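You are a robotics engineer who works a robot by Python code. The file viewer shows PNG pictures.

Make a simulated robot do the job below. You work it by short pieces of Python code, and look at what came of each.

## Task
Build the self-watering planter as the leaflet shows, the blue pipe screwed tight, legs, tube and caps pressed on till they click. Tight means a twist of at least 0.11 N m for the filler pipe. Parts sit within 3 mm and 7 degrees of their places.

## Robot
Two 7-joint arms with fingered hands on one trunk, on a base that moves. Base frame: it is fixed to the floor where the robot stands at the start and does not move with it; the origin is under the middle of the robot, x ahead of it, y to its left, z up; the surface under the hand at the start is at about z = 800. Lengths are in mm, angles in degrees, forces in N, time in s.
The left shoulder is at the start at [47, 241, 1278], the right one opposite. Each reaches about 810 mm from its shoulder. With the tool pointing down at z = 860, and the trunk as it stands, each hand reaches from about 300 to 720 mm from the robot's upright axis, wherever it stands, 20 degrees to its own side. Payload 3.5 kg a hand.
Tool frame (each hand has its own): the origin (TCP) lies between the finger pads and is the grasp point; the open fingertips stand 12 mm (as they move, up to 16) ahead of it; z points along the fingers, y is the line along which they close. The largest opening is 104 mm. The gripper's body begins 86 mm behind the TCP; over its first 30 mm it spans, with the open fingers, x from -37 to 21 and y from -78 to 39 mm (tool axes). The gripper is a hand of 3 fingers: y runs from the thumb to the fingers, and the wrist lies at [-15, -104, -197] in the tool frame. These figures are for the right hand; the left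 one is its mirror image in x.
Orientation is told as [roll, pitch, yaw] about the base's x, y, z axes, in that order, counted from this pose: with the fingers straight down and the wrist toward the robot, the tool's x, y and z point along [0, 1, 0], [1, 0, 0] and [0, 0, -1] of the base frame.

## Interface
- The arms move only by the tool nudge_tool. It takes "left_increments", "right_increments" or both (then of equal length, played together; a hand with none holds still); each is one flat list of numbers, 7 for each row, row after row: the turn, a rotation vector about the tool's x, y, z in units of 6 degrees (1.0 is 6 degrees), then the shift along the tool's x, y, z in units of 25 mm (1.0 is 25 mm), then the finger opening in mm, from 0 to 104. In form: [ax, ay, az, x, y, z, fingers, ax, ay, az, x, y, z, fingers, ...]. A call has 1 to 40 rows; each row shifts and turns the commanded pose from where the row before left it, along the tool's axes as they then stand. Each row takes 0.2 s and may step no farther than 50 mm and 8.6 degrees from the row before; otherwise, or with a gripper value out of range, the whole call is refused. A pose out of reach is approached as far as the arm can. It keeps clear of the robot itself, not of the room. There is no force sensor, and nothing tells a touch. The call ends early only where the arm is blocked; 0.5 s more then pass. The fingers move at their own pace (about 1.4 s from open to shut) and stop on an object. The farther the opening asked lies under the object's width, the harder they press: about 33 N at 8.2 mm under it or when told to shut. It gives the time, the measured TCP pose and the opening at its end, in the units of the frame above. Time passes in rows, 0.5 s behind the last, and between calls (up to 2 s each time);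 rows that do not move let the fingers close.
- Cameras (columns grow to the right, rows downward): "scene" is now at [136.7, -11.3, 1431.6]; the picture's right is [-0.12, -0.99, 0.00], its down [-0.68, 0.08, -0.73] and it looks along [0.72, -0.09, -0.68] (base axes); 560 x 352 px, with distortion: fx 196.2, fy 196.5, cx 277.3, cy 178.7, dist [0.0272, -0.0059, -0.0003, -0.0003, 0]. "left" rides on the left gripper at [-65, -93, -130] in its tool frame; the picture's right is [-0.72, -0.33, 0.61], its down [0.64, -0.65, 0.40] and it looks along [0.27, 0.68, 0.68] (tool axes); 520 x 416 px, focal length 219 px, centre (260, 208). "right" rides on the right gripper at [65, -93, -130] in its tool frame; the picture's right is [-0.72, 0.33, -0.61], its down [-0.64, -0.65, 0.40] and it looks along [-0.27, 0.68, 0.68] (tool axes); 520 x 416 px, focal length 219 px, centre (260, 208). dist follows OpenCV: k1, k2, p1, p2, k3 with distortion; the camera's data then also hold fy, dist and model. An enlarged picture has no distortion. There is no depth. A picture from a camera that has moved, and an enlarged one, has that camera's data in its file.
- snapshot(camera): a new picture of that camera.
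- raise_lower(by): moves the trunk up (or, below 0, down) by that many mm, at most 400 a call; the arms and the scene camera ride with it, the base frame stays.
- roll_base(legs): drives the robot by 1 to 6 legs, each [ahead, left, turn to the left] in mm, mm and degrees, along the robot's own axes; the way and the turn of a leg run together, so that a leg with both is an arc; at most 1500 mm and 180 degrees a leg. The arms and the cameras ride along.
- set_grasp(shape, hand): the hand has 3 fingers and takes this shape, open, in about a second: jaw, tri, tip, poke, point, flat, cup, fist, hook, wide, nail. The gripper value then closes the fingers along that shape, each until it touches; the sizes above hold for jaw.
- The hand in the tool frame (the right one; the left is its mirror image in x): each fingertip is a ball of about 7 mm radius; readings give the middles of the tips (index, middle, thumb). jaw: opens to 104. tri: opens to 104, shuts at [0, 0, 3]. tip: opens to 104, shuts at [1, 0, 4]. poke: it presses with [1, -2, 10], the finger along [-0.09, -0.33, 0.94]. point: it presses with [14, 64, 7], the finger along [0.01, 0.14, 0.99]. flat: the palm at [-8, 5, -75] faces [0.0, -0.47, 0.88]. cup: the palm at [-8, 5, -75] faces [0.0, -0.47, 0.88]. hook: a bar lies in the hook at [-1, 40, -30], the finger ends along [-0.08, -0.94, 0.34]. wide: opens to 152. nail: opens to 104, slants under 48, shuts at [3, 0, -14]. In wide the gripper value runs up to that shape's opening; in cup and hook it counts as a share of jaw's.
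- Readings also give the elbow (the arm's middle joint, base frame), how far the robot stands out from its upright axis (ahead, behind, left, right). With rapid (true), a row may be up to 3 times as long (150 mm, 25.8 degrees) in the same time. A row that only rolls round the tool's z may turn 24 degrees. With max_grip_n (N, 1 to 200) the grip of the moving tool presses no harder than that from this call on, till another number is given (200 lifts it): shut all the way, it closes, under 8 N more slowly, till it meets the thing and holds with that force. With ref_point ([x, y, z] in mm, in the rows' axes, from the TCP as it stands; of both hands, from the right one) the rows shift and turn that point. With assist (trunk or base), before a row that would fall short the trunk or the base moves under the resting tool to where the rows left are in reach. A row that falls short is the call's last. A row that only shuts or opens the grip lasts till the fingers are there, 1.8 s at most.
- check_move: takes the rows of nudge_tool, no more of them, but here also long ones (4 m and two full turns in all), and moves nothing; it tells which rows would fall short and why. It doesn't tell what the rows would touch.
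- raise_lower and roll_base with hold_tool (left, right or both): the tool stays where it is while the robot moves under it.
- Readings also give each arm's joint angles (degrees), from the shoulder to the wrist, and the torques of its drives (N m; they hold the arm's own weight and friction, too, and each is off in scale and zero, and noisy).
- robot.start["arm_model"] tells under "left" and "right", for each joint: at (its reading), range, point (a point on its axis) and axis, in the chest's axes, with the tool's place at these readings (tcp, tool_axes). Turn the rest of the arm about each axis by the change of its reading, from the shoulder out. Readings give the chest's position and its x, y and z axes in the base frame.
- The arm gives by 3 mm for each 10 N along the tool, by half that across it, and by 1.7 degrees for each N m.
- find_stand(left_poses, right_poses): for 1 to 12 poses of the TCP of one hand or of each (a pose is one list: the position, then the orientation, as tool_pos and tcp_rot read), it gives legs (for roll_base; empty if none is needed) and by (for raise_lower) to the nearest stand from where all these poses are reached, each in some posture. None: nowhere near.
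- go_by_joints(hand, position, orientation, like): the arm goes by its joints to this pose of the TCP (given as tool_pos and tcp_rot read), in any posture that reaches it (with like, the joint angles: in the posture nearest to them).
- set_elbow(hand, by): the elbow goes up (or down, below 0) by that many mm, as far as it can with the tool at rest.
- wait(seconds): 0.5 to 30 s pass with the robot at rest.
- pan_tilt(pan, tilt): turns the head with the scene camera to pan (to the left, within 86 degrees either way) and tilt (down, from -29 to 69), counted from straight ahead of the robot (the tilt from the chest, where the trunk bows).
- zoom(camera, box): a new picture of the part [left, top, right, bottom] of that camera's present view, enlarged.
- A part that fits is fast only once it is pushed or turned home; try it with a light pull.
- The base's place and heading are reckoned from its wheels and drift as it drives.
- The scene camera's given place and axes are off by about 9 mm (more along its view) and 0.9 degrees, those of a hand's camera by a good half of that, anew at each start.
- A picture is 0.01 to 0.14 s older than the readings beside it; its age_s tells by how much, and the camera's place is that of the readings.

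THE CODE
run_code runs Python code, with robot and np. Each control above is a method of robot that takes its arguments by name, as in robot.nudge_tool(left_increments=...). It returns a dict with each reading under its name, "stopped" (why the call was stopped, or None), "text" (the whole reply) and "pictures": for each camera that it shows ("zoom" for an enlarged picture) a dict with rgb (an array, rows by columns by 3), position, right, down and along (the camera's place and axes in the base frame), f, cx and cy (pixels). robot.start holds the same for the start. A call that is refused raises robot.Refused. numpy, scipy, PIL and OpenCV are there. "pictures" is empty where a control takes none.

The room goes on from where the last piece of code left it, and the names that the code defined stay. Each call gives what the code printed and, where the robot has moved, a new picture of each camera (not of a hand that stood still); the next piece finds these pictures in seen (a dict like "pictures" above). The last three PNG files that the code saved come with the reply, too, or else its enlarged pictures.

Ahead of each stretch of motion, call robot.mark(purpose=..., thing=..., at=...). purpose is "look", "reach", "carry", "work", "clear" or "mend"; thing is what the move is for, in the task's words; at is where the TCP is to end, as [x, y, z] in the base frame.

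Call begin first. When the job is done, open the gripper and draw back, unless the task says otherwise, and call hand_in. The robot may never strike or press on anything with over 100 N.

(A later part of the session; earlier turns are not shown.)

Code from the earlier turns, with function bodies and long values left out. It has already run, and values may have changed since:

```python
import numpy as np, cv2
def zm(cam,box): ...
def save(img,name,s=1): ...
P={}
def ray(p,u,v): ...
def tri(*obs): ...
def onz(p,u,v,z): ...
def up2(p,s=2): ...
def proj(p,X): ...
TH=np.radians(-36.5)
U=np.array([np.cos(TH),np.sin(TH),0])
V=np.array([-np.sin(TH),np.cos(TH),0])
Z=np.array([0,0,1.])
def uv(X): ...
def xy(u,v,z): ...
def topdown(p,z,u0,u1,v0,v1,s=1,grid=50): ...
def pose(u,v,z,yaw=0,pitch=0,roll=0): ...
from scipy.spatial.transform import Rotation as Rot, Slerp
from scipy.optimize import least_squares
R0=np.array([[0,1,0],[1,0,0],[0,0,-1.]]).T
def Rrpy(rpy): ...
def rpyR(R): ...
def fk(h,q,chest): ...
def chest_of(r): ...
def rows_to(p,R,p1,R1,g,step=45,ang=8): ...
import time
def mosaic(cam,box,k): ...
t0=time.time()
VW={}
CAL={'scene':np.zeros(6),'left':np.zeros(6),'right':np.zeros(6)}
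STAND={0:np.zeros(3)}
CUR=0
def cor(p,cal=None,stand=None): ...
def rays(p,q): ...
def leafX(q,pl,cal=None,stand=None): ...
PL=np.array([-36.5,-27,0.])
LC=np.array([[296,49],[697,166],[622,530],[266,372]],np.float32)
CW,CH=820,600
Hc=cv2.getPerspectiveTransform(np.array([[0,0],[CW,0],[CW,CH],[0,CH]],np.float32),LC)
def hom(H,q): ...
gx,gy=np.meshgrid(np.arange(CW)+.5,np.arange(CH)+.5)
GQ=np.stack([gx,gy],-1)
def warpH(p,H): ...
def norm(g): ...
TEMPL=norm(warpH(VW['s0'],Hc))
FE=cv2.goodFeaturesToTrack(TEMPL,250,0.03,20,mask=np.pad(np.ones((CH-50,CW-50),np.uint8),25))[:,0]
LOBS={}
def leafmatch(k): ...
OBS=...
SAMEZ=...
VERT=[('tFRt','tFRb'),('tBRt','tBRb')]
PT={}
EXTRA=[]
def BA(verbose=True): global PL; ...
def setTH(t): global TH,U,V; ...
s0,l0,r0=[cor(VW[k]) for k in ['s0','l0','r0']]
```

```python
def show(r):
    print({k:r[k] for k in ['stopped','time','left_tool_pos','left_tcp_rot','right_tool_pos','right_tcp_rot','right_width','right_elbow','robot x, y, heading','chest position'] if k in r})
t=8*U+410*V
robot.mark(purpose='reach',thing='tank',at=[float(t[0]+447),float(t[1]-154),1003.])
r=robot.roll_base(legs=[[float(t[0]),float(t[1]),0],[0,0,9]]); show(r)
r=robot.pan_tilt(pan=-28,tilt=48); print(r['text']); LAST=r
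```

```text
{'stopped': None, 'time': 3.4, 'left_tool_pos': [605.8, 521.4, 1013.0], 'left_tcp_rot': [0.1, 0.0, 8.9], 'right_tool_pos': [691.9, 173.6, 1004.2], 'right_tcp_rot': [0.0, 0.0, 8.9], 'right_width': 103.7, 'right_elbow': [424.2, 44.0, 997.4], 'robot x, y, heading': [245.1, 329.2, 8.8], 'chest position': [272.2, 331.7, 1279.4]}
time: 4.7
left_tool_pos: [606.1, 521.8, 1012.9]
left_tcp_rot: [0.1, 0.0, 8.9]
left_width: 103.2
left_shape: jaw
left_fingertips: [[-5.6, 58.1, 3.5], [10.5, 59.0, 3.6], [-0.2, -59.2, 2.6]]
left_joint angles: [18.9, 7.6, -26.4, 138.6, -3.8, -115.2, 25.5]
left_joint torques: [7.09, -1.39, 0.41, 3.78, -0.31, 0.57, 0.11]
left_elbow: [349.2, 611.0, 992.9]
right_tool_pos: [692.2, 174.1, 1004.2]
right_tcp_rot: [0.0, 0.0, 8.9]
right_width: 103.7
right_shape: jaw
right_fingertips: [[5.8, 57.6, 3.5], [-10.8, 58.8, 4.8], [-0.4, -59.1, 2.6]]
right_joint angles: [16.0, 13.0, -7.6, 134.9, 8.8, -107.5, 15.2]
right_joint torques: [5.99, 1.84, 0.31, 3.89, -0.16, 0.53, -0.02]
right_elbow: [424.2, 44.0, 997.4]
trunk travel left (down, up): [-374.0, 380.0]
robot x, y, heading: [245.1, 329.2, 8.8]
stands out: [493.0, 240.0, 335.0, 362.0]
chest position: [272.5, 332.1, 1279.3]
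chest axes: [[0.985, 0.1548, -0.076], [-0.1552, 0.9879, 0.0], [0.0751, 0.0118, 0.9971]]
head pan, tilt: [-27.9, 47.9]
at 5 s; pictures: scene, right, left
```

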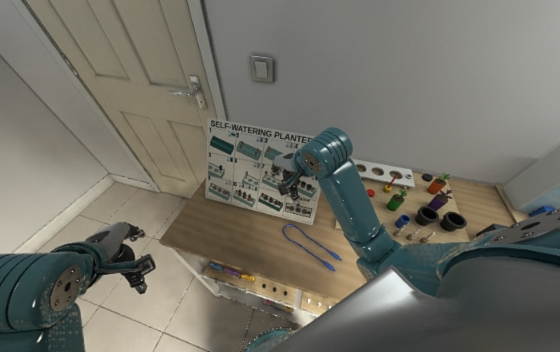

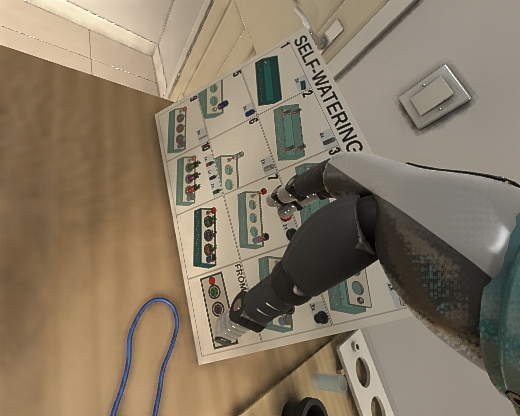

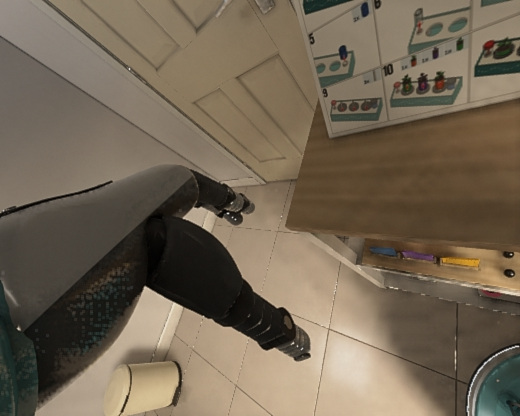

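```python
CUR=1; STAND[1]=np.zeros(3)
def grab(k,cam,box,z):
    VW[k]=mosaic(cam,box,z); VW[k]['stand']=CUR; return VW[k]
grab('s1','scene',[160,115,480,280],5); grab('r1','right',[150,20,410,416],2.5); grab('l1','left',[285,0,520,250],3)
for k in ['s1','r1','l1']: leafmatch(k)
save(VW['s1']['rgb'],'a.png')
a=up2(zm('scene',[380,165,473,235])); a['cam']='scene';a['stand']=1; VW['s1b']=a; save(a['rgb'],'b.png')
BA(False)
```

```text
s1 leaflet pts 196 rms 0.05
r1 leaflet pts 180 rms 0.07
l1 leaflet pts 68 rms 0.17
scene [-1.94  3.5  -4.42  0.02  0.22  0.21] +- [1.29 2.86 2.31 0.1  0.16 0.17]
left [ 0.69 -4.27 -1.15  0.21  0.11 -0.27] +- [1.58 1.9  3.54 0.15 0.11 0.18]
right [-3.27  2.53 -4.88  0.95  0.54 -0.12] +- [2.74 1.59 3.99 0.16 0.12 0.15]
plane [-35.75 -29.82  14.35] stands {0: array([-1.49, -4.49,  0.01]), 1: array([0., 0., 0.])}
at 5 s; pictures: a.png, b.png
```

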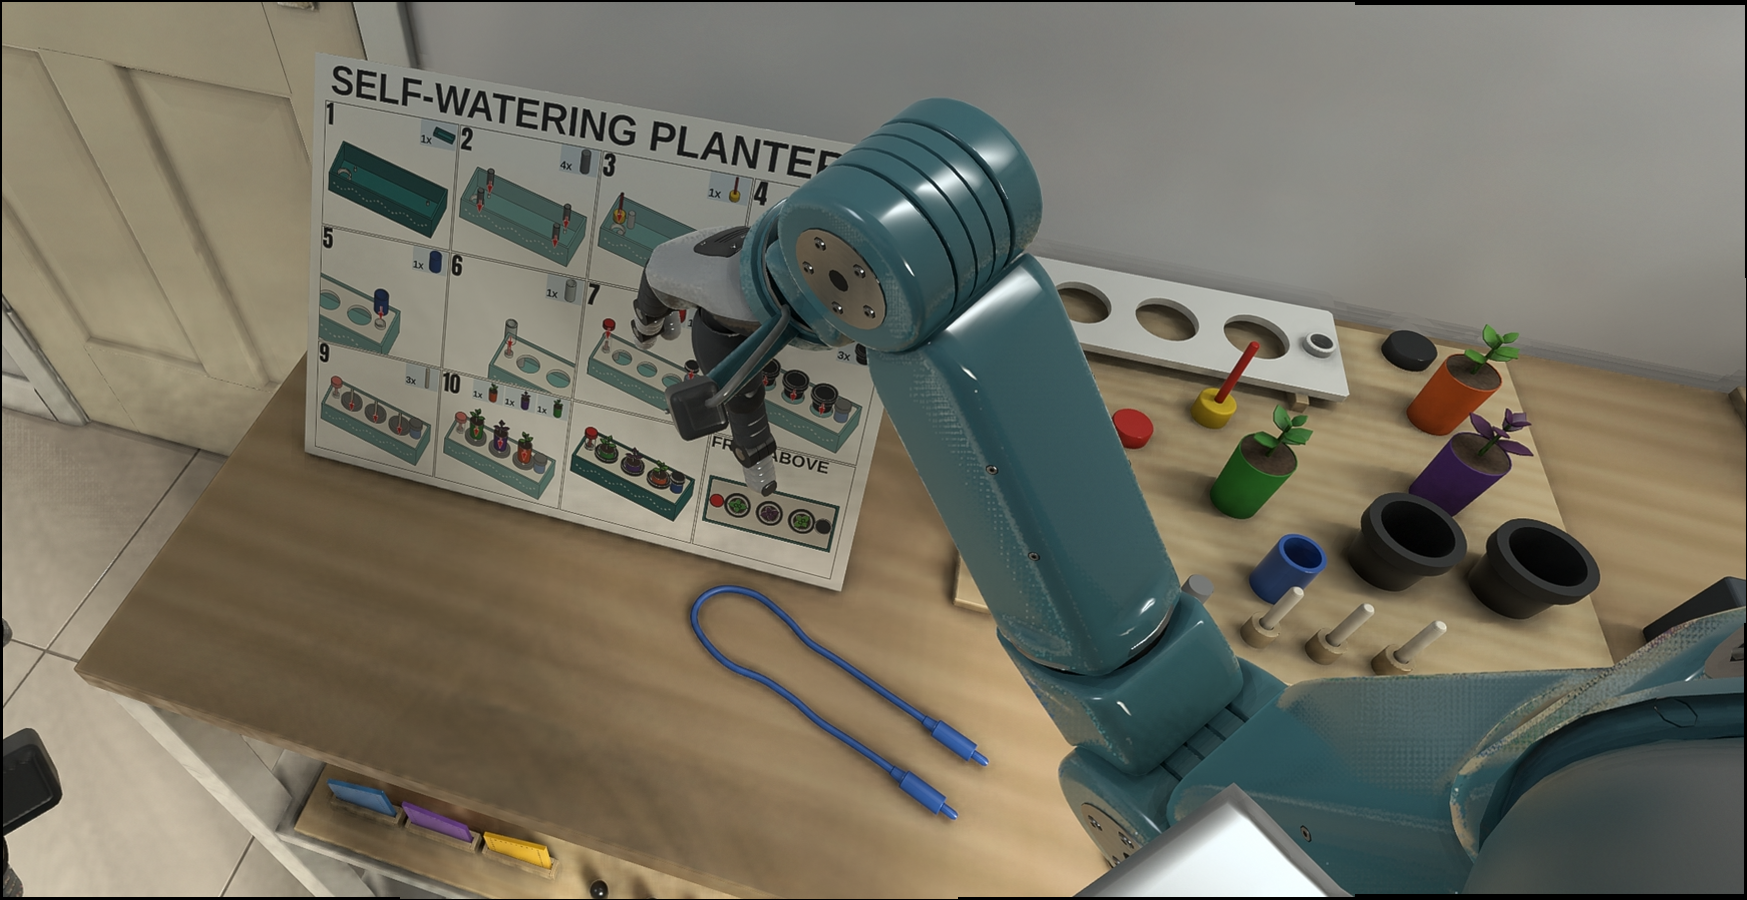

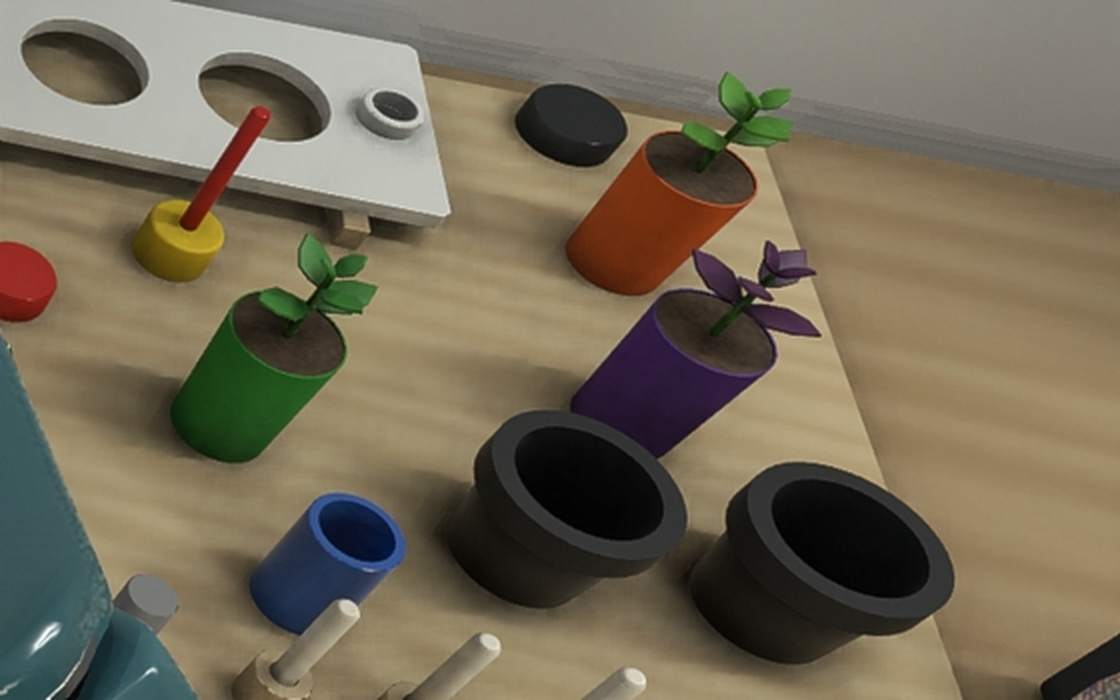

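```python
for n,o in dict(leg4=('s1b',152,596),wick1=('s1b',346,609),wick2=('s1b',487,643),pipe=('s1b',357,530),plugB1=('s1',985,762),plugB2=('s1',954,815)).items(): OBS[n].append(o)
OBS['wick3']=[('zs2',914,484),('zr2',379,495),('s1b',631,677)]
OBS['floattop']=[('zs1',1050,443),('zr2',767,68),('s1b',262,115)]
OBS['boss2']=[('zs3',543,145),('s1b',392,108)]
BA()
TC={}
def camR(p): R=np.stack([p['right'],p['down'],p['along']],1); u_,_,vt=np.linalg.svd(R); return u_@vt
for h in ['left','right']:
    a=[(np.array(r[h+'_tool_pos']),Rrpy(r[h+'_tcp_rot']),p) for r,p in [(robot.start,robot.start['pictures'][h]),(LAST,seen[h])]]
    print(h,[ (R.T@(p['position']-t)).round(2) for t,R,p in a])
    TC[h]=(np.mean([R.T@(p['position']-t) for t,R,p in a],0),Rot.from_matrix([R.T@camR(p) for t,R,p in a]).mean().as_matrix()); print(TC[h][1].T.round(4))
```

```text
l0 leaf mean [ 0.02 -0.05] rms 0.09
r0 leaf mean [-0.1   0.03] rms 0.13
s1 leaf mean [-0.01  0.03] rms 0.08
r1 leaf mean [ 0.13 -0.07] rms 0.21
l1 leaf mean [0.06 0.13] rms 0.21
leg1 [520.5 346.  853.8] [0.5, 0.4, 0.7]
leg2 [520.4 306.1 853.8] [0.1, 0.3, 0.4]
leg3 [520.7 266.1 853.8] [0.3, 0.5, 0.7]
leg4 [520.6 226.1 853.8] [0.5, 0.9, 0.8, 0.4]
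wick1 [520.6 175.9 871.5] [0.7, 0.3, 0.9, 0.3]
wick2 [520.7 136.  871.3] [0.5, 0.7, 0.6, 0.3]
pipe [563.9 160.7 855.4] [0.7, 0.4, 0.7, 0.3]
red [673.2 254.4 824.4] [1.0, 0.3, 0.6]
pot1 [595.6 320.5 861.1] [1.9, 0.2, 1.9]
tFRt [701.9 420.1 864.5] [0.5, 0.2, 1.5]
tBRt [809.2 410.5 864.5] [0.4, 0.6, 0.6]
tFRb [702.1 419.8 803.5] [0.3, 0.6, 0.1]
tBRb [809.3 410.3 803.7] [0.6, 0.8, 0.3]
boss1 [792.6 344.5 839.1] [0.6, 0.4, 0.4]
lbase [669.9 447.6 803.7] [0.7, 0.6, 0.1]
boardFL [492.4 370.  809.4] [2.1, 0.2, 1.0]
boardFR [494.2 -48.5 809.3] [0.5, 0.5]
plugB1 [386.  341.3 806.4] [0.5, 0.5, 0.4, 0.3]
plugB2 [348.8 356.3 806.5] [0.9, 0.3, 0.4, 0.5]
plugG1 [458.2  82.7 806.4] [0.4, 0.4]
plugG2 [422.   65.2 806.5] [0.1, 0.1]
wick3 [520.9  96.1 871.2] [0.5, 0.6, 0.2]
floattop [710.3 193.2 895.6] [1.0, 0.3, 0.4]
boss2 [791.6 113.8 839.8] [0.0, 0.0]
scene [-1.93  3.75 -4.72  0.04  0.23  0.2 ] +- [1.28 2.87 2.3  0.1  0.16 0.16]
left [ 0.8  -4.14 -1.4   0.23  0.1  -0.28] +- [1.58 1.9  3.58 0.14 0.1  0.18]
right [-3.37  2.58 -5.28  0.95  0.57 -0.11] +- [2.75 1.57 4.04 0.16 0.12 0.15]
plane [-35.78 -29.81  13.87] stands {0: array([-1.58, -3.99, -0.01]), 1: array([0., 0., 0.])}
left [array([ -66.  ,  -93.93, -130.34]), array([ -64.15,  -93.08, -129.81])]
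[[-0.7194 -0.3256  0.6135]
 [ 0.6405 -0.6526  0.4047]
 [ 0.2686  0.6841  0.6781]]
right [array([  64.7 ,  -93.63, -129.94]), array([  64.  ,  -94.54, -128.1 ])]
[[-0.7192  0.3253 -0.614 ]
 [-0.6406 -0.6527  0.4046]
 [-0.2691  0.6843  0.6778]]
at 5 s; pictures: none, as the robot has not moved
```

```python
Rt=np.array([[-0.7193,0.3254,-0.6138],[-0.6405,-0.6527,0.4046],[-0.2689,0.6842,0.6779]]).T; u_,_,vt=np.linalg.svd(Rt); Rt=u_@vt
Mx=np.diag([-1.,1,1]); Rl=Mx@Rt@np.diag([1,-1,-1.])@np.diag([-1,-1,-1.])
Rl=np.array([[-0.7193,-0.3254,0.6138],[0.6405,-0.6527,0.4046],[0.2689,0.6842,0.6779]]).T; u_,_,vt=np.linalg.svd(Rl); Rl=u_@vt
TC={'right':(np.array([65,-93.4,-130.]),Rt),'left':(np.array([-65,-93.4,-130.]),Rl)}
def toolof(h,p): R=camR(p)@TC[h][1].T; return p['position']-R@TC[h][0],R
def RT(psi,tilt_u=0,tilt_v=0):
    # psi: closing axis from bench-depth direction; tilt_u about tool y (closing axis), tilt_v about tool x
    R=Rot.from_euler('z',np.degrees(TH)+psi,degrees=True).as_matrix()@R0
    return R@Rot.from_euler('y',tilt_u,degrees=True).as_matrix()@Rot.from_euler('x',tilt_v,degrees=True).as_matrix()
LOG=[]; POSE={}; CMD={}; GR={'left':104.,'right':104.}
def upd(r,hands=('left','right')):
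    global LAST
    LAST=r
    for h in hands:
        p=r['pictures'].get(h) if r.get('pictures') else None
        if p is None: p=robot.snapshot(camera=h)['pictures'][h]
        POSE[h]=toolof(h,p); f=fk(h,r[h+'_joint angles'],chest_of(r))
        LOG.append(dict(h=h,cam=POSE[h],rd=(np.array(r[h+'_tool_pos']),Rrpy(r[h+'_tcp_rot'])),fk=f[:2],cmd=CMD.get(h),q=r[h+'_joint angles'],t=r['time']))
def psi_of(R): 
    y=R[:,1]; return np.degrees(np.arctan2(y@V,y@U))
def rep(r,h):
    p,R=POSE[h]; c=CMD[h]
    print(h,'t',r['time'],'stopped',r['stopped'],'uvz',uv(p),'rd',uv(np.array(r[h+'_tool_pos'])),'cmd-meas',uv(c[0]-p),np.degrees(Rot.from_matrix(c[1]@R.T).as_rotvec()@np.stack([U,V,Z],1)).round(2),'psi',round(psi_of(R),1),'w',r[h+'_width'],'elbow',uv(np.array(r[h+'_elbow'])),'q',r[h+'_joint angles'],'chest z',r['chest position'][2])
def plan(p0,Ra,g0,wps,step=44,ang=7.8,blend=40,end=0.25,start=0.4):
    # wps: (p,R,g); corners rounded; eased start and end
    pts=[(np.array(p0,float),Ra,g0)]
    for p,R,g in wps: pts.append((np.array(p,float),pts[-1][1] if R is None else R,pts[-1][2] if g is None else g))
    n=len(pts)-1; L=[np.linalg.norm(pts[i+1][0]-pts[i][0]) for i in range(n)]
    def at(i,s):
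        a,b=pts[i],pts[i+1]; return a[0]+s*(b[0]-a[0]), a[1]@Rot.from_rotvec(s*Rot.from_matrix(a[1].T@b[1]).as_rotvec()).as_matrix(), a[2]+s*(b[2]-a[2])
    bl=blend if hasattr(blend,'__len__') else [blend]*n
    fr=[[0,0] for i in range(n)]
    for i in range(n-1):
        if L[i]>1e-6 and L[i+1]>1e-6:
            fr[i][1]=min(bl[i]/L[i],.5); fr[i+1][0]=min(bl[i]/L[i+1],.5)
    D=[]
    for i in range(n):
        for s in np.linspace(fr[i][0],1-fr[i][1],40): D.append(at(i,s))
        if i<n-1 and fr[i][1]>0:
            for t in np.linspace(0,1,25)[1:-1]:
                a=at(i,1-fr[i][1]*(1-t)); b=at(i+1,fr[i+1][0]*t)
                D.append((a[0]+t*(b[0]-a[0]),a[1]@Rot.from_rotvec(t*Rot.from_matrix(a[1].T@b[1]).as_rotvec()).as_matrix(),a[2]+t*(b[2]-a[2])))
    ds=[max(np.linalg.norm(b[0]-a[0])/step,np.degrees(Rot.from_matrix(a[1].T@b[1]).magnitude())/ang,1e-9) for a,b in zip(D,D[1:])]
    S=np.r_[0,np.cumsum(ds)]; T=S[-1]
    for m in range(1,200):
        w=np.array([min(1,start+0.35*k,end+0.28*(m-1-k)) for k in range(m)])
        if w.sum()>=T: break
    ss=np.cumsum(w)/w.sum()*T; out=[]
    for s in ss:
        j=min(np.searchsorted(S,s-1e-12),len(S)-1); j=max(j,1); t=np.clip((s-S[j-1])/(S[j]-S[j-1]),0,1); a,b=D[j-1],D[j]
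        out.append((a[0]+t*(b[0]-a[0]),a[1]@Rot.from_rotvec(t*Rot.from_matrix(a[1].T@b[1]).as_rotvec()).as_matrix(),a[2]+t*(b[2]-a[2])))
    out[-1]=pts[-1]
    return out
def torows(p,R,seq):
    rows=[]
    for p1,R1,g in seq:
        rows+=list(np.degrees(Rot.from_matrix(R.T@R1).as_rotvec())/6)+list(R.T@(p1-p)/25)+[g]; p,R=p1,R1
    return [float(x) for x in rows]
def chk(h,seq):
    r=robot.check_move(**{h+'_increments':torows(*CMD[h],seq[:40])}); print(len(seq),'rows:',r['text'].split('\n')[0]); return r
def run(h,seq,**kw):
    assert len(seq)<=40,len(seq)
    r=robot.nudge_tool(**{h+'_increments':torows(*CMD[h],seq)},**kw); CMD[h]=seq[-1][:2]; GR[h]=seq[-1][2]; upd(r,(h,)); rep(r,h)
    if r['stopped']: print(r['text'])
    return r
def P_(h,wps,**kw): return plan(*CMD[h],GR[h],wps,**kw)
def mark(pu,th,p): robot.mark(purpose=pu,thing=th,at=[float(x) for x in p])
upd(LAST)
for h in POSE: CMD[h]=POSE[h]; print(h,uv(POSE[h][0]),rpyR(POSE[h][1]).round(2))
Rg=RT(-5.1,35); print('tool z in uv',(Rg[:,2]@np.stack([U,V,Z],1)).round(2))
G=xy(763.9,508.4,846); pre=G-95*Rg[:,2]
print('pre',uv(pre),'wrist at grasp',uv(G+Rg@[-15,-104,-197]),'cam',uv(G+Rg@[65,-93,-130]))
seq=P_('right',[(xy(490,370,1005),RT(15,15),124),(xy(720,350,985),Rg,124),(pre,Rg,124),(G,Rg,124)],blend=70)
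seq=[(p,R,104) for p,R,g in seq]; chk('right',seq)
for p,R,g in seq: print(uv(p),'fing',uv(p+R@[6,82,0]),'cam',uv(p+R@[65,-93,-130]),'wrist',uv(p+R@[-15,-104,-197]))
```

```text
left [ 183.3  779.1 1012.6] [0.04 0.03 8.92]
right [ 457.5  546.3 1002.3] [0.01 0.02 8.94]
tool z in uv [ 0.05  0.57 -0.82]
pre [759.1 454.1 923.8] wrist at grasp [649.2 392.9 998.8] cam [669.4 495.4 989.8]
17 rows: right hand would fall short: row 3, 4 (row 3: joint 4 at its end (1 is at the shoulder); short by 5.0 mm and 1.0 degrees; another posture of the arm reaches the last pose; with assist the robot looks for a place from which the rows are in reach)
[ 460.3  530.9 1002.5] fing [ 516.9  590.5 1003.1] cam [ 349.3  513.6 1133.5] wrist [ 395.8  445.8 1198.6]
[ 465.7  502.  1002.9] fing [ 527.1  556.6 1004.4] cam [ 356.2  489.2 1135.7] wrist [ 398.   415.2 1197.2]
[ 472.8  463.5 1003.5] fing [ 540.   510.7 1005.7] cam [ 366.   456.3 1138.9] wrist [ 400.7  375.  1195.4]
[ 480.5  425.4 1004.1] fing [ 552.8  464.6 1006.4] cam [ 377.2  423.2 1142.2] wrist [ 403.9  335.6 1193.6]
[ 497.5  392.7 1003.6] fing [ 573.6  423.6 1006. ] cam [ 397.7  393.5 1144.4] wrist [ 415.7  300.6 1189.8]
[ 529.7  370.4 1001.4] fing [ 608.6  393.2 1004.2] cam [ 432.8  371.2 1144.2] wrist [ 442.   274.1 1182.8]
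[569.9 363.1 998.1] fing [ 650.3  380.  1001.4] cam [ 474.2  361.4 1141.6] wrist [ 476.7  261.5 1173.7]
[610.7 359.5 994.5] fing [692.  371.3 998.3] cam [ 515.6  354.8 1138.4] wrist [ 512.1  253.2 1164.2]
[651.6 356.  990.9] fing [733.4 362.4 994.9] cam [ 556.8  348.2 1134.9] wrist [ 547.1  245.6 1154.5]
[691.8 358.6 984.1] fing [774.  360.2 987.9] cam [ 597.3  348.  1128.1] wrist [ 581.7  245.1 1141.7]
[724.7 377.5 969.6] fing [806.8 375.8 973.1] cam [ 630.2  365.  1113.4] wrist [ 610.8  262.3 1123.2]
[742.1 409.  950.2] fing [824.2 406.6 953.7] cam [ 647.6  396.  1094. ] wrist [ 627.4  293.5 1103. ]
[752.9 441.4 927.3] fing [835.  439.  930.7] cam [ 658.4  428.4 1071. ] wrist [ 638.2  325.8 1080. ]
[760.  470.3 899. ] fing [842.1 468.  902.5] cam [ 665.5  457.4 1042.8] wrist [ 645.3  354.8 1051.8]
[762.3 490.1 872.3] fing [844.4 487.7 875.7] cam [ 667.7  477.1 1016.1] wrist [ 647.5  374.5 1025.1]
[763.4 502.5 854.4] fing [845.5 500.1 857.9] cam [668.8 489.6 998.2] wrist [ 648.7  387.  1007.2]
[763.9 508.4 846. ] fing [846.  506.  849.4] cam [669.4 495.4 989.8] wrist [649.2 392.9 998.8]
at 5 s; pictures: scene
```

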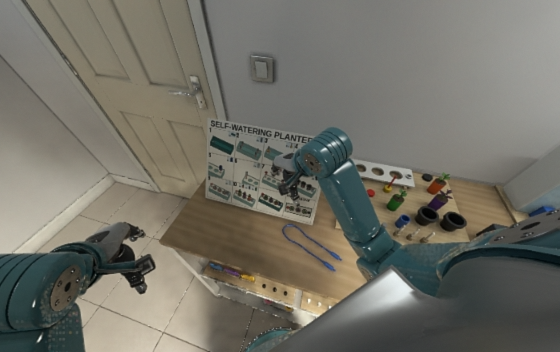

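```python
def leafdist(X):
    u,v,z=uv(X); a=np.array([478,800.]); b=np.array([632,1068.]); t=np.clip((np.array([u,z])-a)@(b-a)/((b-a)@(b-a)),0,1)
    d=np.linalg.norm(np.array([u,z])-a-t*(b-a)); return round(float(np.hypot(d,max(0,440-v,v-862))))
def clear(h,seq,pr=False):
    s=1 if h=='right' else -1; out=[]
    for p,R,g in seq:
        out.append([leafdist(p+R@np.array(q)*1.0) for q in [(0,g/2+12,0),(0,-g/2-12,0),(0,50,-65),(65*s,-93,-130),(-15*s,-104,-197)]])
        if pr: print(uv(p),out[-1])
    print('min leaflet dist finger,thumb,knuckle,cam,wrist',np.min(out,0))
pre=xy(757,415,903)
seq=P_('right',[(xy(462,410,955),RT(38,3),124),(xy(570,320,950),RT(10,22),124),(xy(745,320,935),Rg,124),(pre,Rg,124),(G,Rg,124)],blend=60)
clear('right',seq,True); chk('right',[(p,R,104) for p,R,g in seq]);
```

```text
[458.  530.2 996.7] [75, 156, 116, 277, 268]
[459.  500.  986.2] [66, 152, 109, 271, 264]
[460.5 459.8 972.3] [55, 150, 99, 262, 263]
[470.4 420.2 960.7] [36, 151, 82, 249, 264]
[491.7 387.4 954.4] [19, 150, 67, 233, 264]
[515.6 365.3 952.5] [47, 146, 75, 217, 264]
[541.1 345.8 951.3] [82, 142, 97, 203, 266]
[573.7 329.5 949.2] [119, 136, 126, 186, 265]
[615.  320.6 946.1] [156, 129, 155, 166, 258]
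[657.4 320.  942.5] [189, 125, 179, 146, 247]
[699.8 320.8 938.6] [223, 132, 207, 134, 238]
[737.4 336.9 930.1] [249, 137, 225, 116, 219]
[751.8 373.8 916.8] [254, 130, 221, 83, 182]
[756.2 413.  900.7] [257, 129, 216, 55, 143]
[759.6 450.6 881.1] [268, 140, 220, 50, 109]
[761.8 480.1 863.3] [278, 151, 228, 61, 85]
[763.2 499.3 851.5] [286, 158, 235, 68, 73]
[763.9 508.4 846. ] [289, 161, 239, 71, 68]
min leaflet dist finger,thumb,knuckle,cam,wrist [ 19 125  67  50  68]
18 rows: every row is in reach
at 5 s; pictures: scene
```

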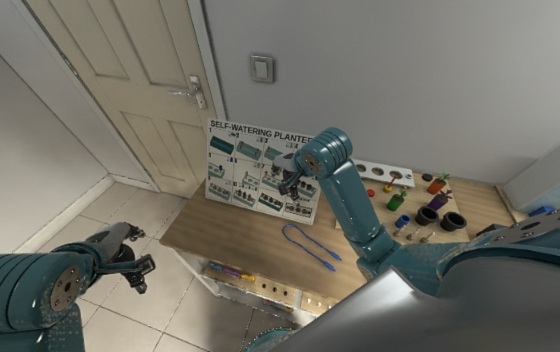

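```python
seq=P_('right',[(xy(452,375,948),RT(36,3),126),(xy(580,305,950),RT(10,22),126),(xy(745,315,935),Rg,126),(pre,Rg,126)],blend=60)
clear('right',seq); c=chk('right',[(p,R,104) for p,R,g in seq])
assert 'every row' in c['text']
mark('reach','tank',G)
r=robot.set_grasp(shape='wide',hand='right'); print(r['right_width'],r['right_fingertips'])
r=run('right',seq); print(r['right_fingertips'])
```

```text
min leaflet dist finger,thumb,knuckle,cam,wrist [ 37 126  88  53 141]
16 rows: right hand would fall short: row 4 (row 4: joint 4 at its end (1 is at the shoulder); short by 45.0 mm and 2.0 degrees; another posture of the arm reaches the last pose; with assist the robot looks for a place from which the rows are in reach)
Traceback (most recent call last):
  File "code19", line 4, in <module>
    assert 'every row' in c['text']
           ^^^^^^^^^^^^^^^^^^^^^^^^
AssertionError
at 5 s; pictures: scene
```

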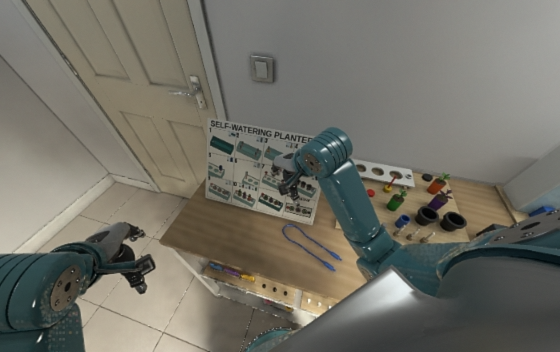

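```python
seq=P_('right',[(xy(464,385,932),RT(46,0),100),(xy(570,300,940),RT(20,18),115),(xy(745,315,935),Rg,126),(pre,Rg,126)],blend=55)
clear('right',seq); c=chk('right',[(p,R,104) for p,R,g in seq])
assert 'every row' in c['text']
mark('reach','tank',G)
r=robot.set_grasp(shape='wide',hand='right'); print(r['right_width'],r['right_fingertips'])
r=run('right',seq); print(r['right_fingertips'])
```

```text
min leaflet dist finger,thumb,knuckle,cam,wrist [ 32 126  72  53 141]
16 rows: every row is in reach
151.0 [[6.0, 81.9, -13.9], [-10.8, 81.4, -13.3], [2.4, -83.0, -14.9]]
right t 9.2 stopped None uvz [757.1 414.6 904.3] rd [758.5 415.2 904.2] cmd-meas [-0.1  0.4 -1.3] [ 0.05 -0.13 -0.25] psi -4.9 w 120.6 elbow [ 370.   262.6 1018.6] q [21.5, 20.3, 33.6, 78.1, 27.7, -58.9, 21.9] chest z 1279.9
[[6.2, 68.3, -1.6], [-11.0, 70.0, -1.6], [0.3, -69.8, -5.5]]
at 9 s; pictures: scene, right
```

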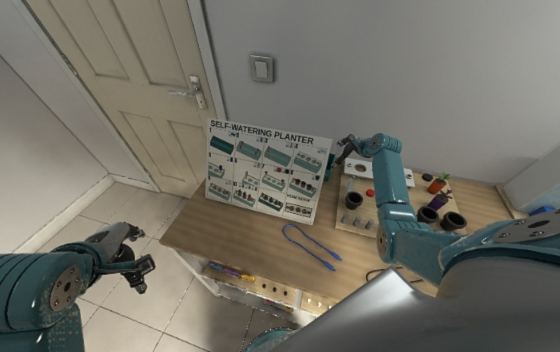

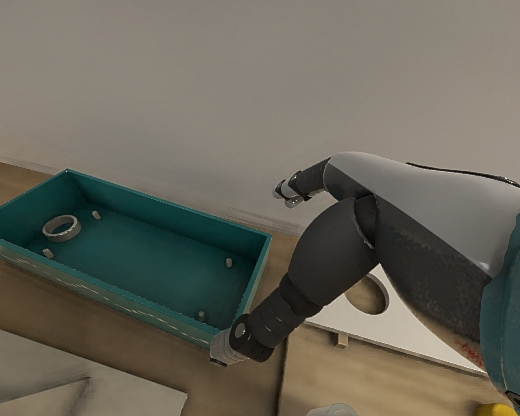

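```python
grab('r2','right',[0,150,310,416],3.5); grab('s2','scene',[195,112,420,245],6); leafmatch('s2')
save(VW['r2']['rgb'],'a.png'); save(VW['s2']['rgb'],'b.png')
```

```text
s2 leaflet pts 245 rms 0.13
at 9 s; pictures: a.png, b.png
```

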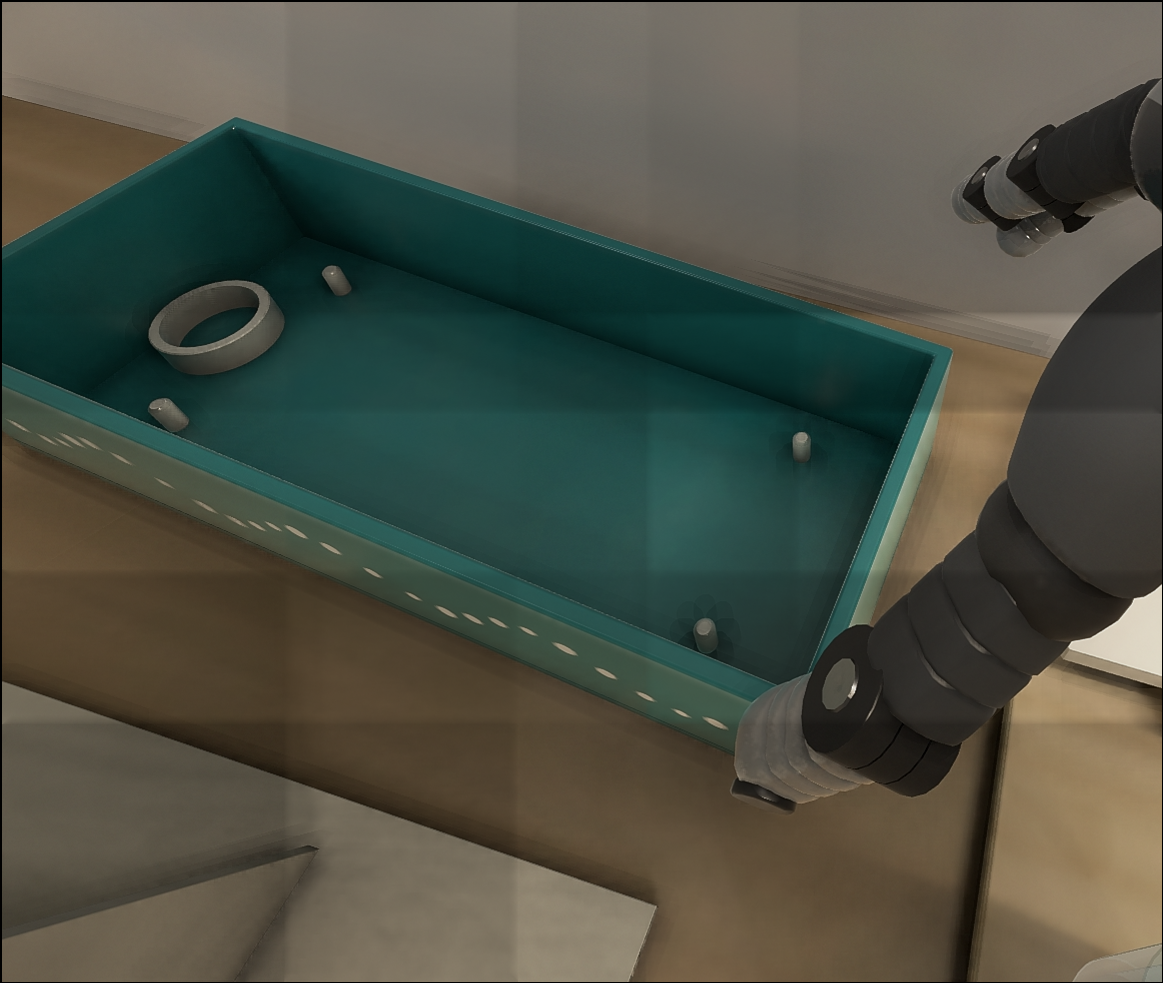

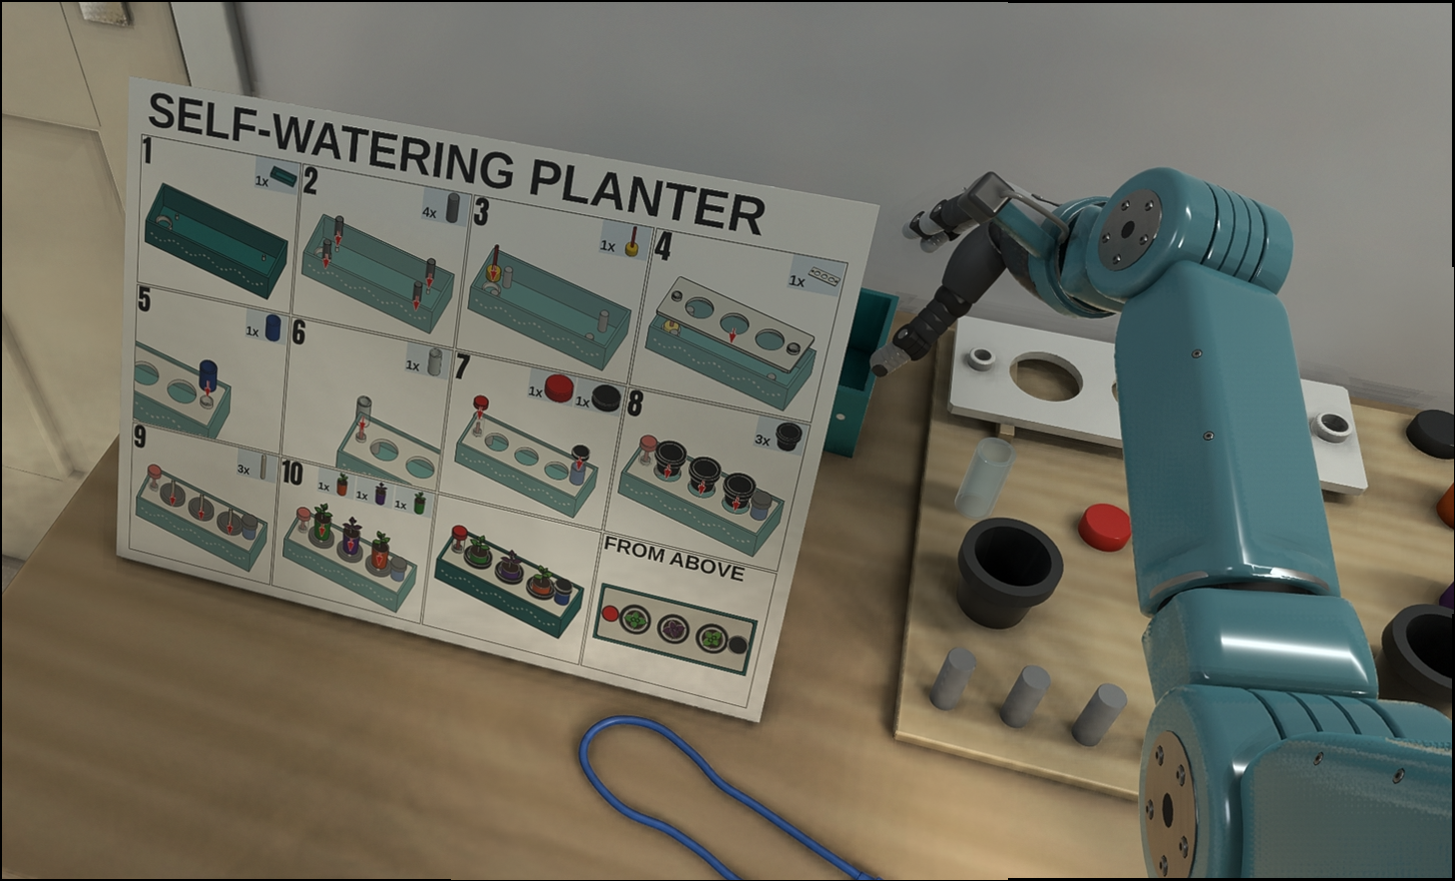

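```python
for n,o in dict(leg1=('s2',960,658),leg2=('s2',1034,676),leg3=('s2',1109,695),boss1=('s2',982,355),boss2=('s2',1333,424),red=('s2',1108,522),tBRt=('s2',899,292),tFRb=('s2',853,457),lbase=('r2',656,906)).items(): OBS[n].append(o)
OBS['tBRt'].append(('r2',952,351)); OBS['tBLt']=[('r2',235,117),('zr3',466,158)]; OBS['pinBL0']=[('r2',332,270),('zr3',408,279)]
SAMEZ[-1].append('tBLt'); del OBS['pot1']; OBS['boardFL']=OBS['boardFL'][1:]
SAMEZ[0:1]=[['leg1','leg2','leg3','leg4'],['wick1','wick2','wick3']]
EXTRA[:]=[lambda cal,sd,pt: np.array([(pt['tFRb'][2]-800)/1.5,(pt['boardFL'][2]-pt['tFRb'][2]-8)/1.])]
BA()
r2=cor(VW['r2']); zt=PT['tBRt'][2]
print('front rim outer',[uv(onz(r2,*q,zt)) for q in [(10,388),(400,562),(735,710)]],'inner',[uv(onz(r2,*q,zt)) for q in [(10,365),(400,533),(765,684)]])
print('pins',[uv(onz(r2,*q,PT['pinBL0'][2])) for q in [(332,270),(159,405),(802,437),(705,628)]])
print('bench back',[uv(onz(r2,*q,PT['tFRb'][2])) for q in [(5,97),(180,140),(800,297),(1040,357)]])
for l in LOG: print(l['h'],'rd-cam',(l['rd'][0]-l['cam'][0]).round(2),'fk-cam',(l['fk'][0]-l['cam'][0]).round(2))
```

```text
l0 leaf mean [ 0.02 -0.06] rms 0.1
r0 leaf mean [-0.1   0.03] rms 0.13
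s1 leaf mean [-0.03  0.05] rms 0.08
r1 leaf mean [ 0.12 -0.06] rms 0.2
l1 leaf mean [0.05 0.12] rms 0.22
s2 leaf mean [ 0.02 -0.05] rms 0.13
leg1 [520.3 346.6 850.2] [0.5, 0.5, 0.8, 0.4]
leg2 [520.2 306.6 850.2] [0.2, 0.3, 0.6, 0.4]
leg3 [520.3 266.7 850.1] [0.0, 0.4, 1.1, 0.8]
leg4 [520.  226.1 850.3] [0.7, 0.9, 0.7, 0.5]
wick1 [519.7 176.  868.4] [0.8, 0.3, 0.9, 0.3]
wick2 [519.6 136.1 868.4] [0.5, 0.7, 0.7, 0.3]
pipe [562.7 160.8 852.4] [0.8, 0.4, 0.7, 0.3]
red [673.4 254.8 820.3] [0.7, 0.4, 1.2, 0.4]
tFRt [700.8 419.6 861.5] [0.4, 0.3, 1.6]
tBRt [808.4 410.2 861.4] [0.1, 0.5, 0.9, 3.0, 0.3]
tFRb [701.  419.2 800.4] [0.1, 0.6, 0.2, 0.8]
tBRb [808.4 410.  800.5] [0.7, 0.8, 0.4]
boss1 [792.  344.3 835.7] [0.4, 0.5, 0.6, 0.2]
lbase [668.  446.6 801.4] [0.9, 0.4, 0.3, 0.1]
boardFL [490.5 368.9 807.5] [0.4, 0.6]
boardFR [492.3 -47.9 807.4] [0.5, 0.5]
plugB1 [385.2 341.4 803.8] [0.5, 0.5, 0.5, 0.3]
plugB2 [348.  356.4 803.9] [0.9, 0.3, 0.5, 0.5]
plugG1 [456.9  82.9 803.8] [0.4, 0.4]
plugG2 [420.7  65.5 803.9] [0.2, 0.2]
wick3 [519.7  96.3 868.4] [0.5, 0.6, 0.2]
floattop [709.1 193.1 892.5] [1.0, 0.3, 0.5]
boss2 [790.  113.6 836.7] [0.0, 0.0, 0.1]
tBLt [831.1 687.6 861.4] [0.3, 0.4]
pinBL0 [808.9 651.5 814.2] [0.5, 0.5]
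scene [-2.03  5.42 -2.26 -0.02  0.26  0.27] +- [0.82 1.02 0.74 0.07 0.06 0.05]
left [ 2.34 -3.13  0.6   0.23  0.15 -0.19] +- [0.58 0.85 1.22 0.07 0.04 0.07]
right [-5.35  3.83 -3.48  0.89  0.55 -0.05] +- [0.9  0.44 1.13 0.06 0.07 0.04]
plane [-35.89 -29.86  12.84] stands {0: array([-1.86, -3.34, -0.02]), 1: array([0., 0., 0.])}
front rim outer [array([718.3, 643.5, 861.4]), array([706.4, 521.3, 861.4]), array([698.4, 435.3, 861.4])] inner [array([723.8, 650.5, 861.4]), array([712.3, 525.9, 861.4]), array([704.8, 431.1, 861.4])]
pins [array([809.1, 651.1, 814.2]), array([742.2, 656.6, 814.2]), array([793.1, 454.1, 814.2]), array([726.1, 459.3, 814.2])]
bench back [array([864.6, 884. , 800.4]), array([865.5, 787.5, 800.4]), array([865.9, 480.8, 800.4]), array([866.4, 376.1, 800.4])]
left rd-cam [-0.11 -0.78  0.3 ] fk-cam [-0.65  0.5   0.03]
right rd-cam [0.98 1.08 1.95] fk-cam [0.69 0.59 0.73]
right rd-cam [ 1.44 -0.32 -0.1 ] fk-cam [-0.18 -1.21  0.41]
at 9 s; pictures: none, as the robot has not moved
```

```python
Rg=RT(-4.8,35); G=xy(762.5,510,848)
off=CMD['right'][0]-POSE['right'][0]
seq=P_('right',[(xy(760,478,880)+off,Rg,126),(G+off,Rg,126)],step=25,blend=30); clear('right',seq)
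seq+=[(G+off,Rg,92)]
mark('reach','tank',G)
r=run('right',seq,max_grip_n=35); print(r['right_fingertips'],r['right_joint torques'])
a=zm('right',[120,140,380,400]); save(a['rgb'],'a.png',2)
```

```text
min leaflet dist finger,thumb,knuckle,cam,wrist [258 128 214  45  66]
right t 12.1 stopped None uvz [764.8 508.7 849.1] rd [766.4 508.5 849.1] cmd-meas [-2.4  1.6 -2.4] [0.08 0.28 0.21] psi -5.0 w 112.9 elbow [ 380.1  320.4 1030.2] q [31.7, 14.1, 26.6, 59.2, 18.2, -43.1, 23.8] chest z 1280.0
[[7.0, 62.1, 0.6], [-11.2, 61.9, 2.4], [-0.4, -63.9, -1.1]] [7.6, 2.69, -1.78, 3.7, 0.16, -0.29, -0.09]
at 12 s; pictures: scene, right, a.png
```

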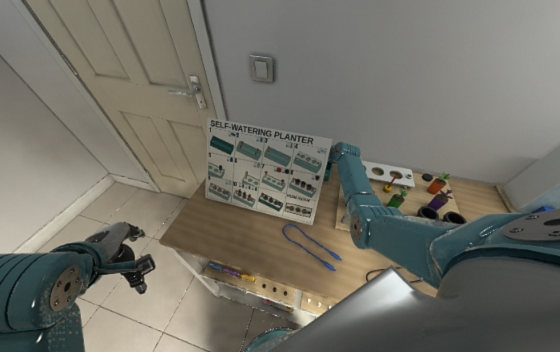

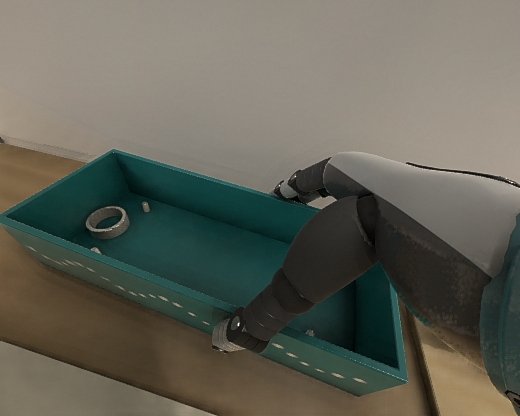

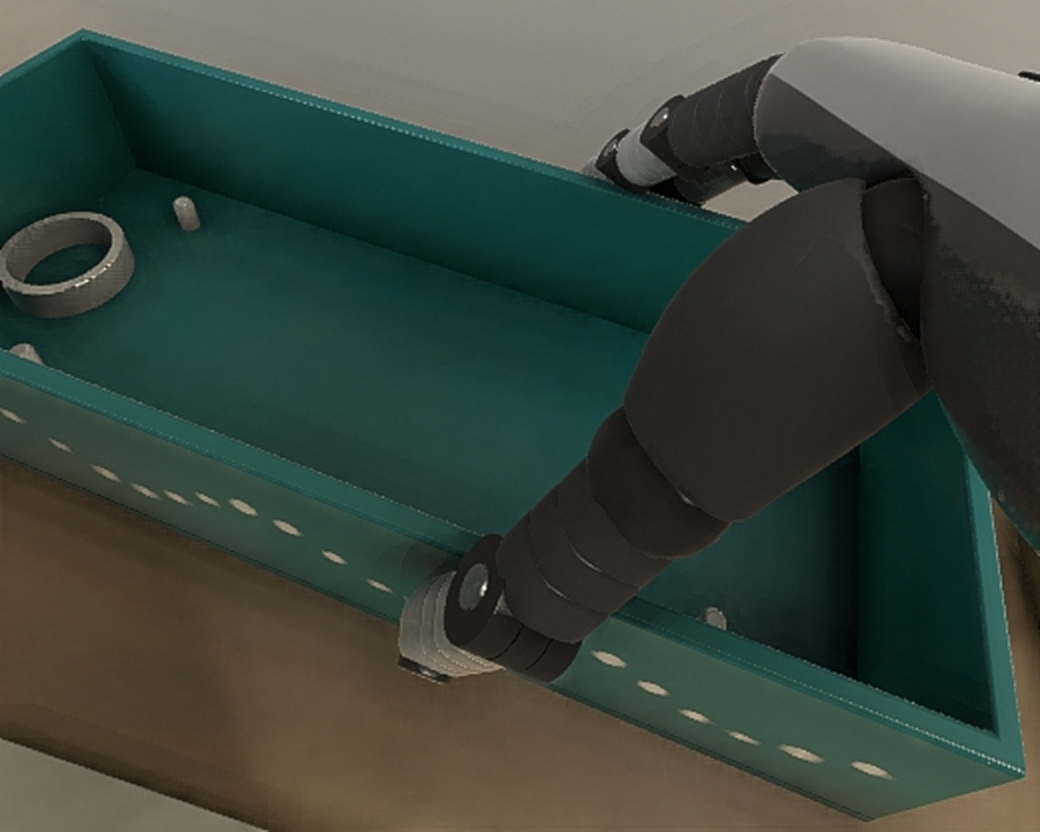

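```python
grab('r3','right',[0,140,420,410],2.5)
p=CMD['right'][0]
mark('carry','tank',xy(368,665,848))
r=run('right',P_('right',[(p+xy(0,-3,18),None,None),(p+xy(-2,-14,35),None,None)],step=14,blend=10)); print(r['right_fingertips'],r['right_joint torques'])
grab('r4','right',[0,140,420,410],2.5)
save(np.concatenate([VW['r3']['rgb'],VW['r4']['rgb']],0),'a.png')
```

```text
right t 13.5 stopped None uvz [761.2 495.6 883.5] rd [761.9 497.9 882.1] cmd-meas [-0.8  0.8 -1.8] [ 0.07 -0.07  0.1 ] psi -4.9 w 93.7 elbow [ 373.7  312.8 1026.1] q [29.5, 14.6, 27.4, 68.9, 17.8, -51.4, 26.0] chest z 1279.9
[[6.3, 46.0, 5.5], [-11.1, 52.7, 3.6], [0.1, -55.8, 1.8]] [9.71, 6.48, -0.97, 5.42, 0.22, 0.62, -0.06]
at 13 s; pictures: scene, right, a.png
```

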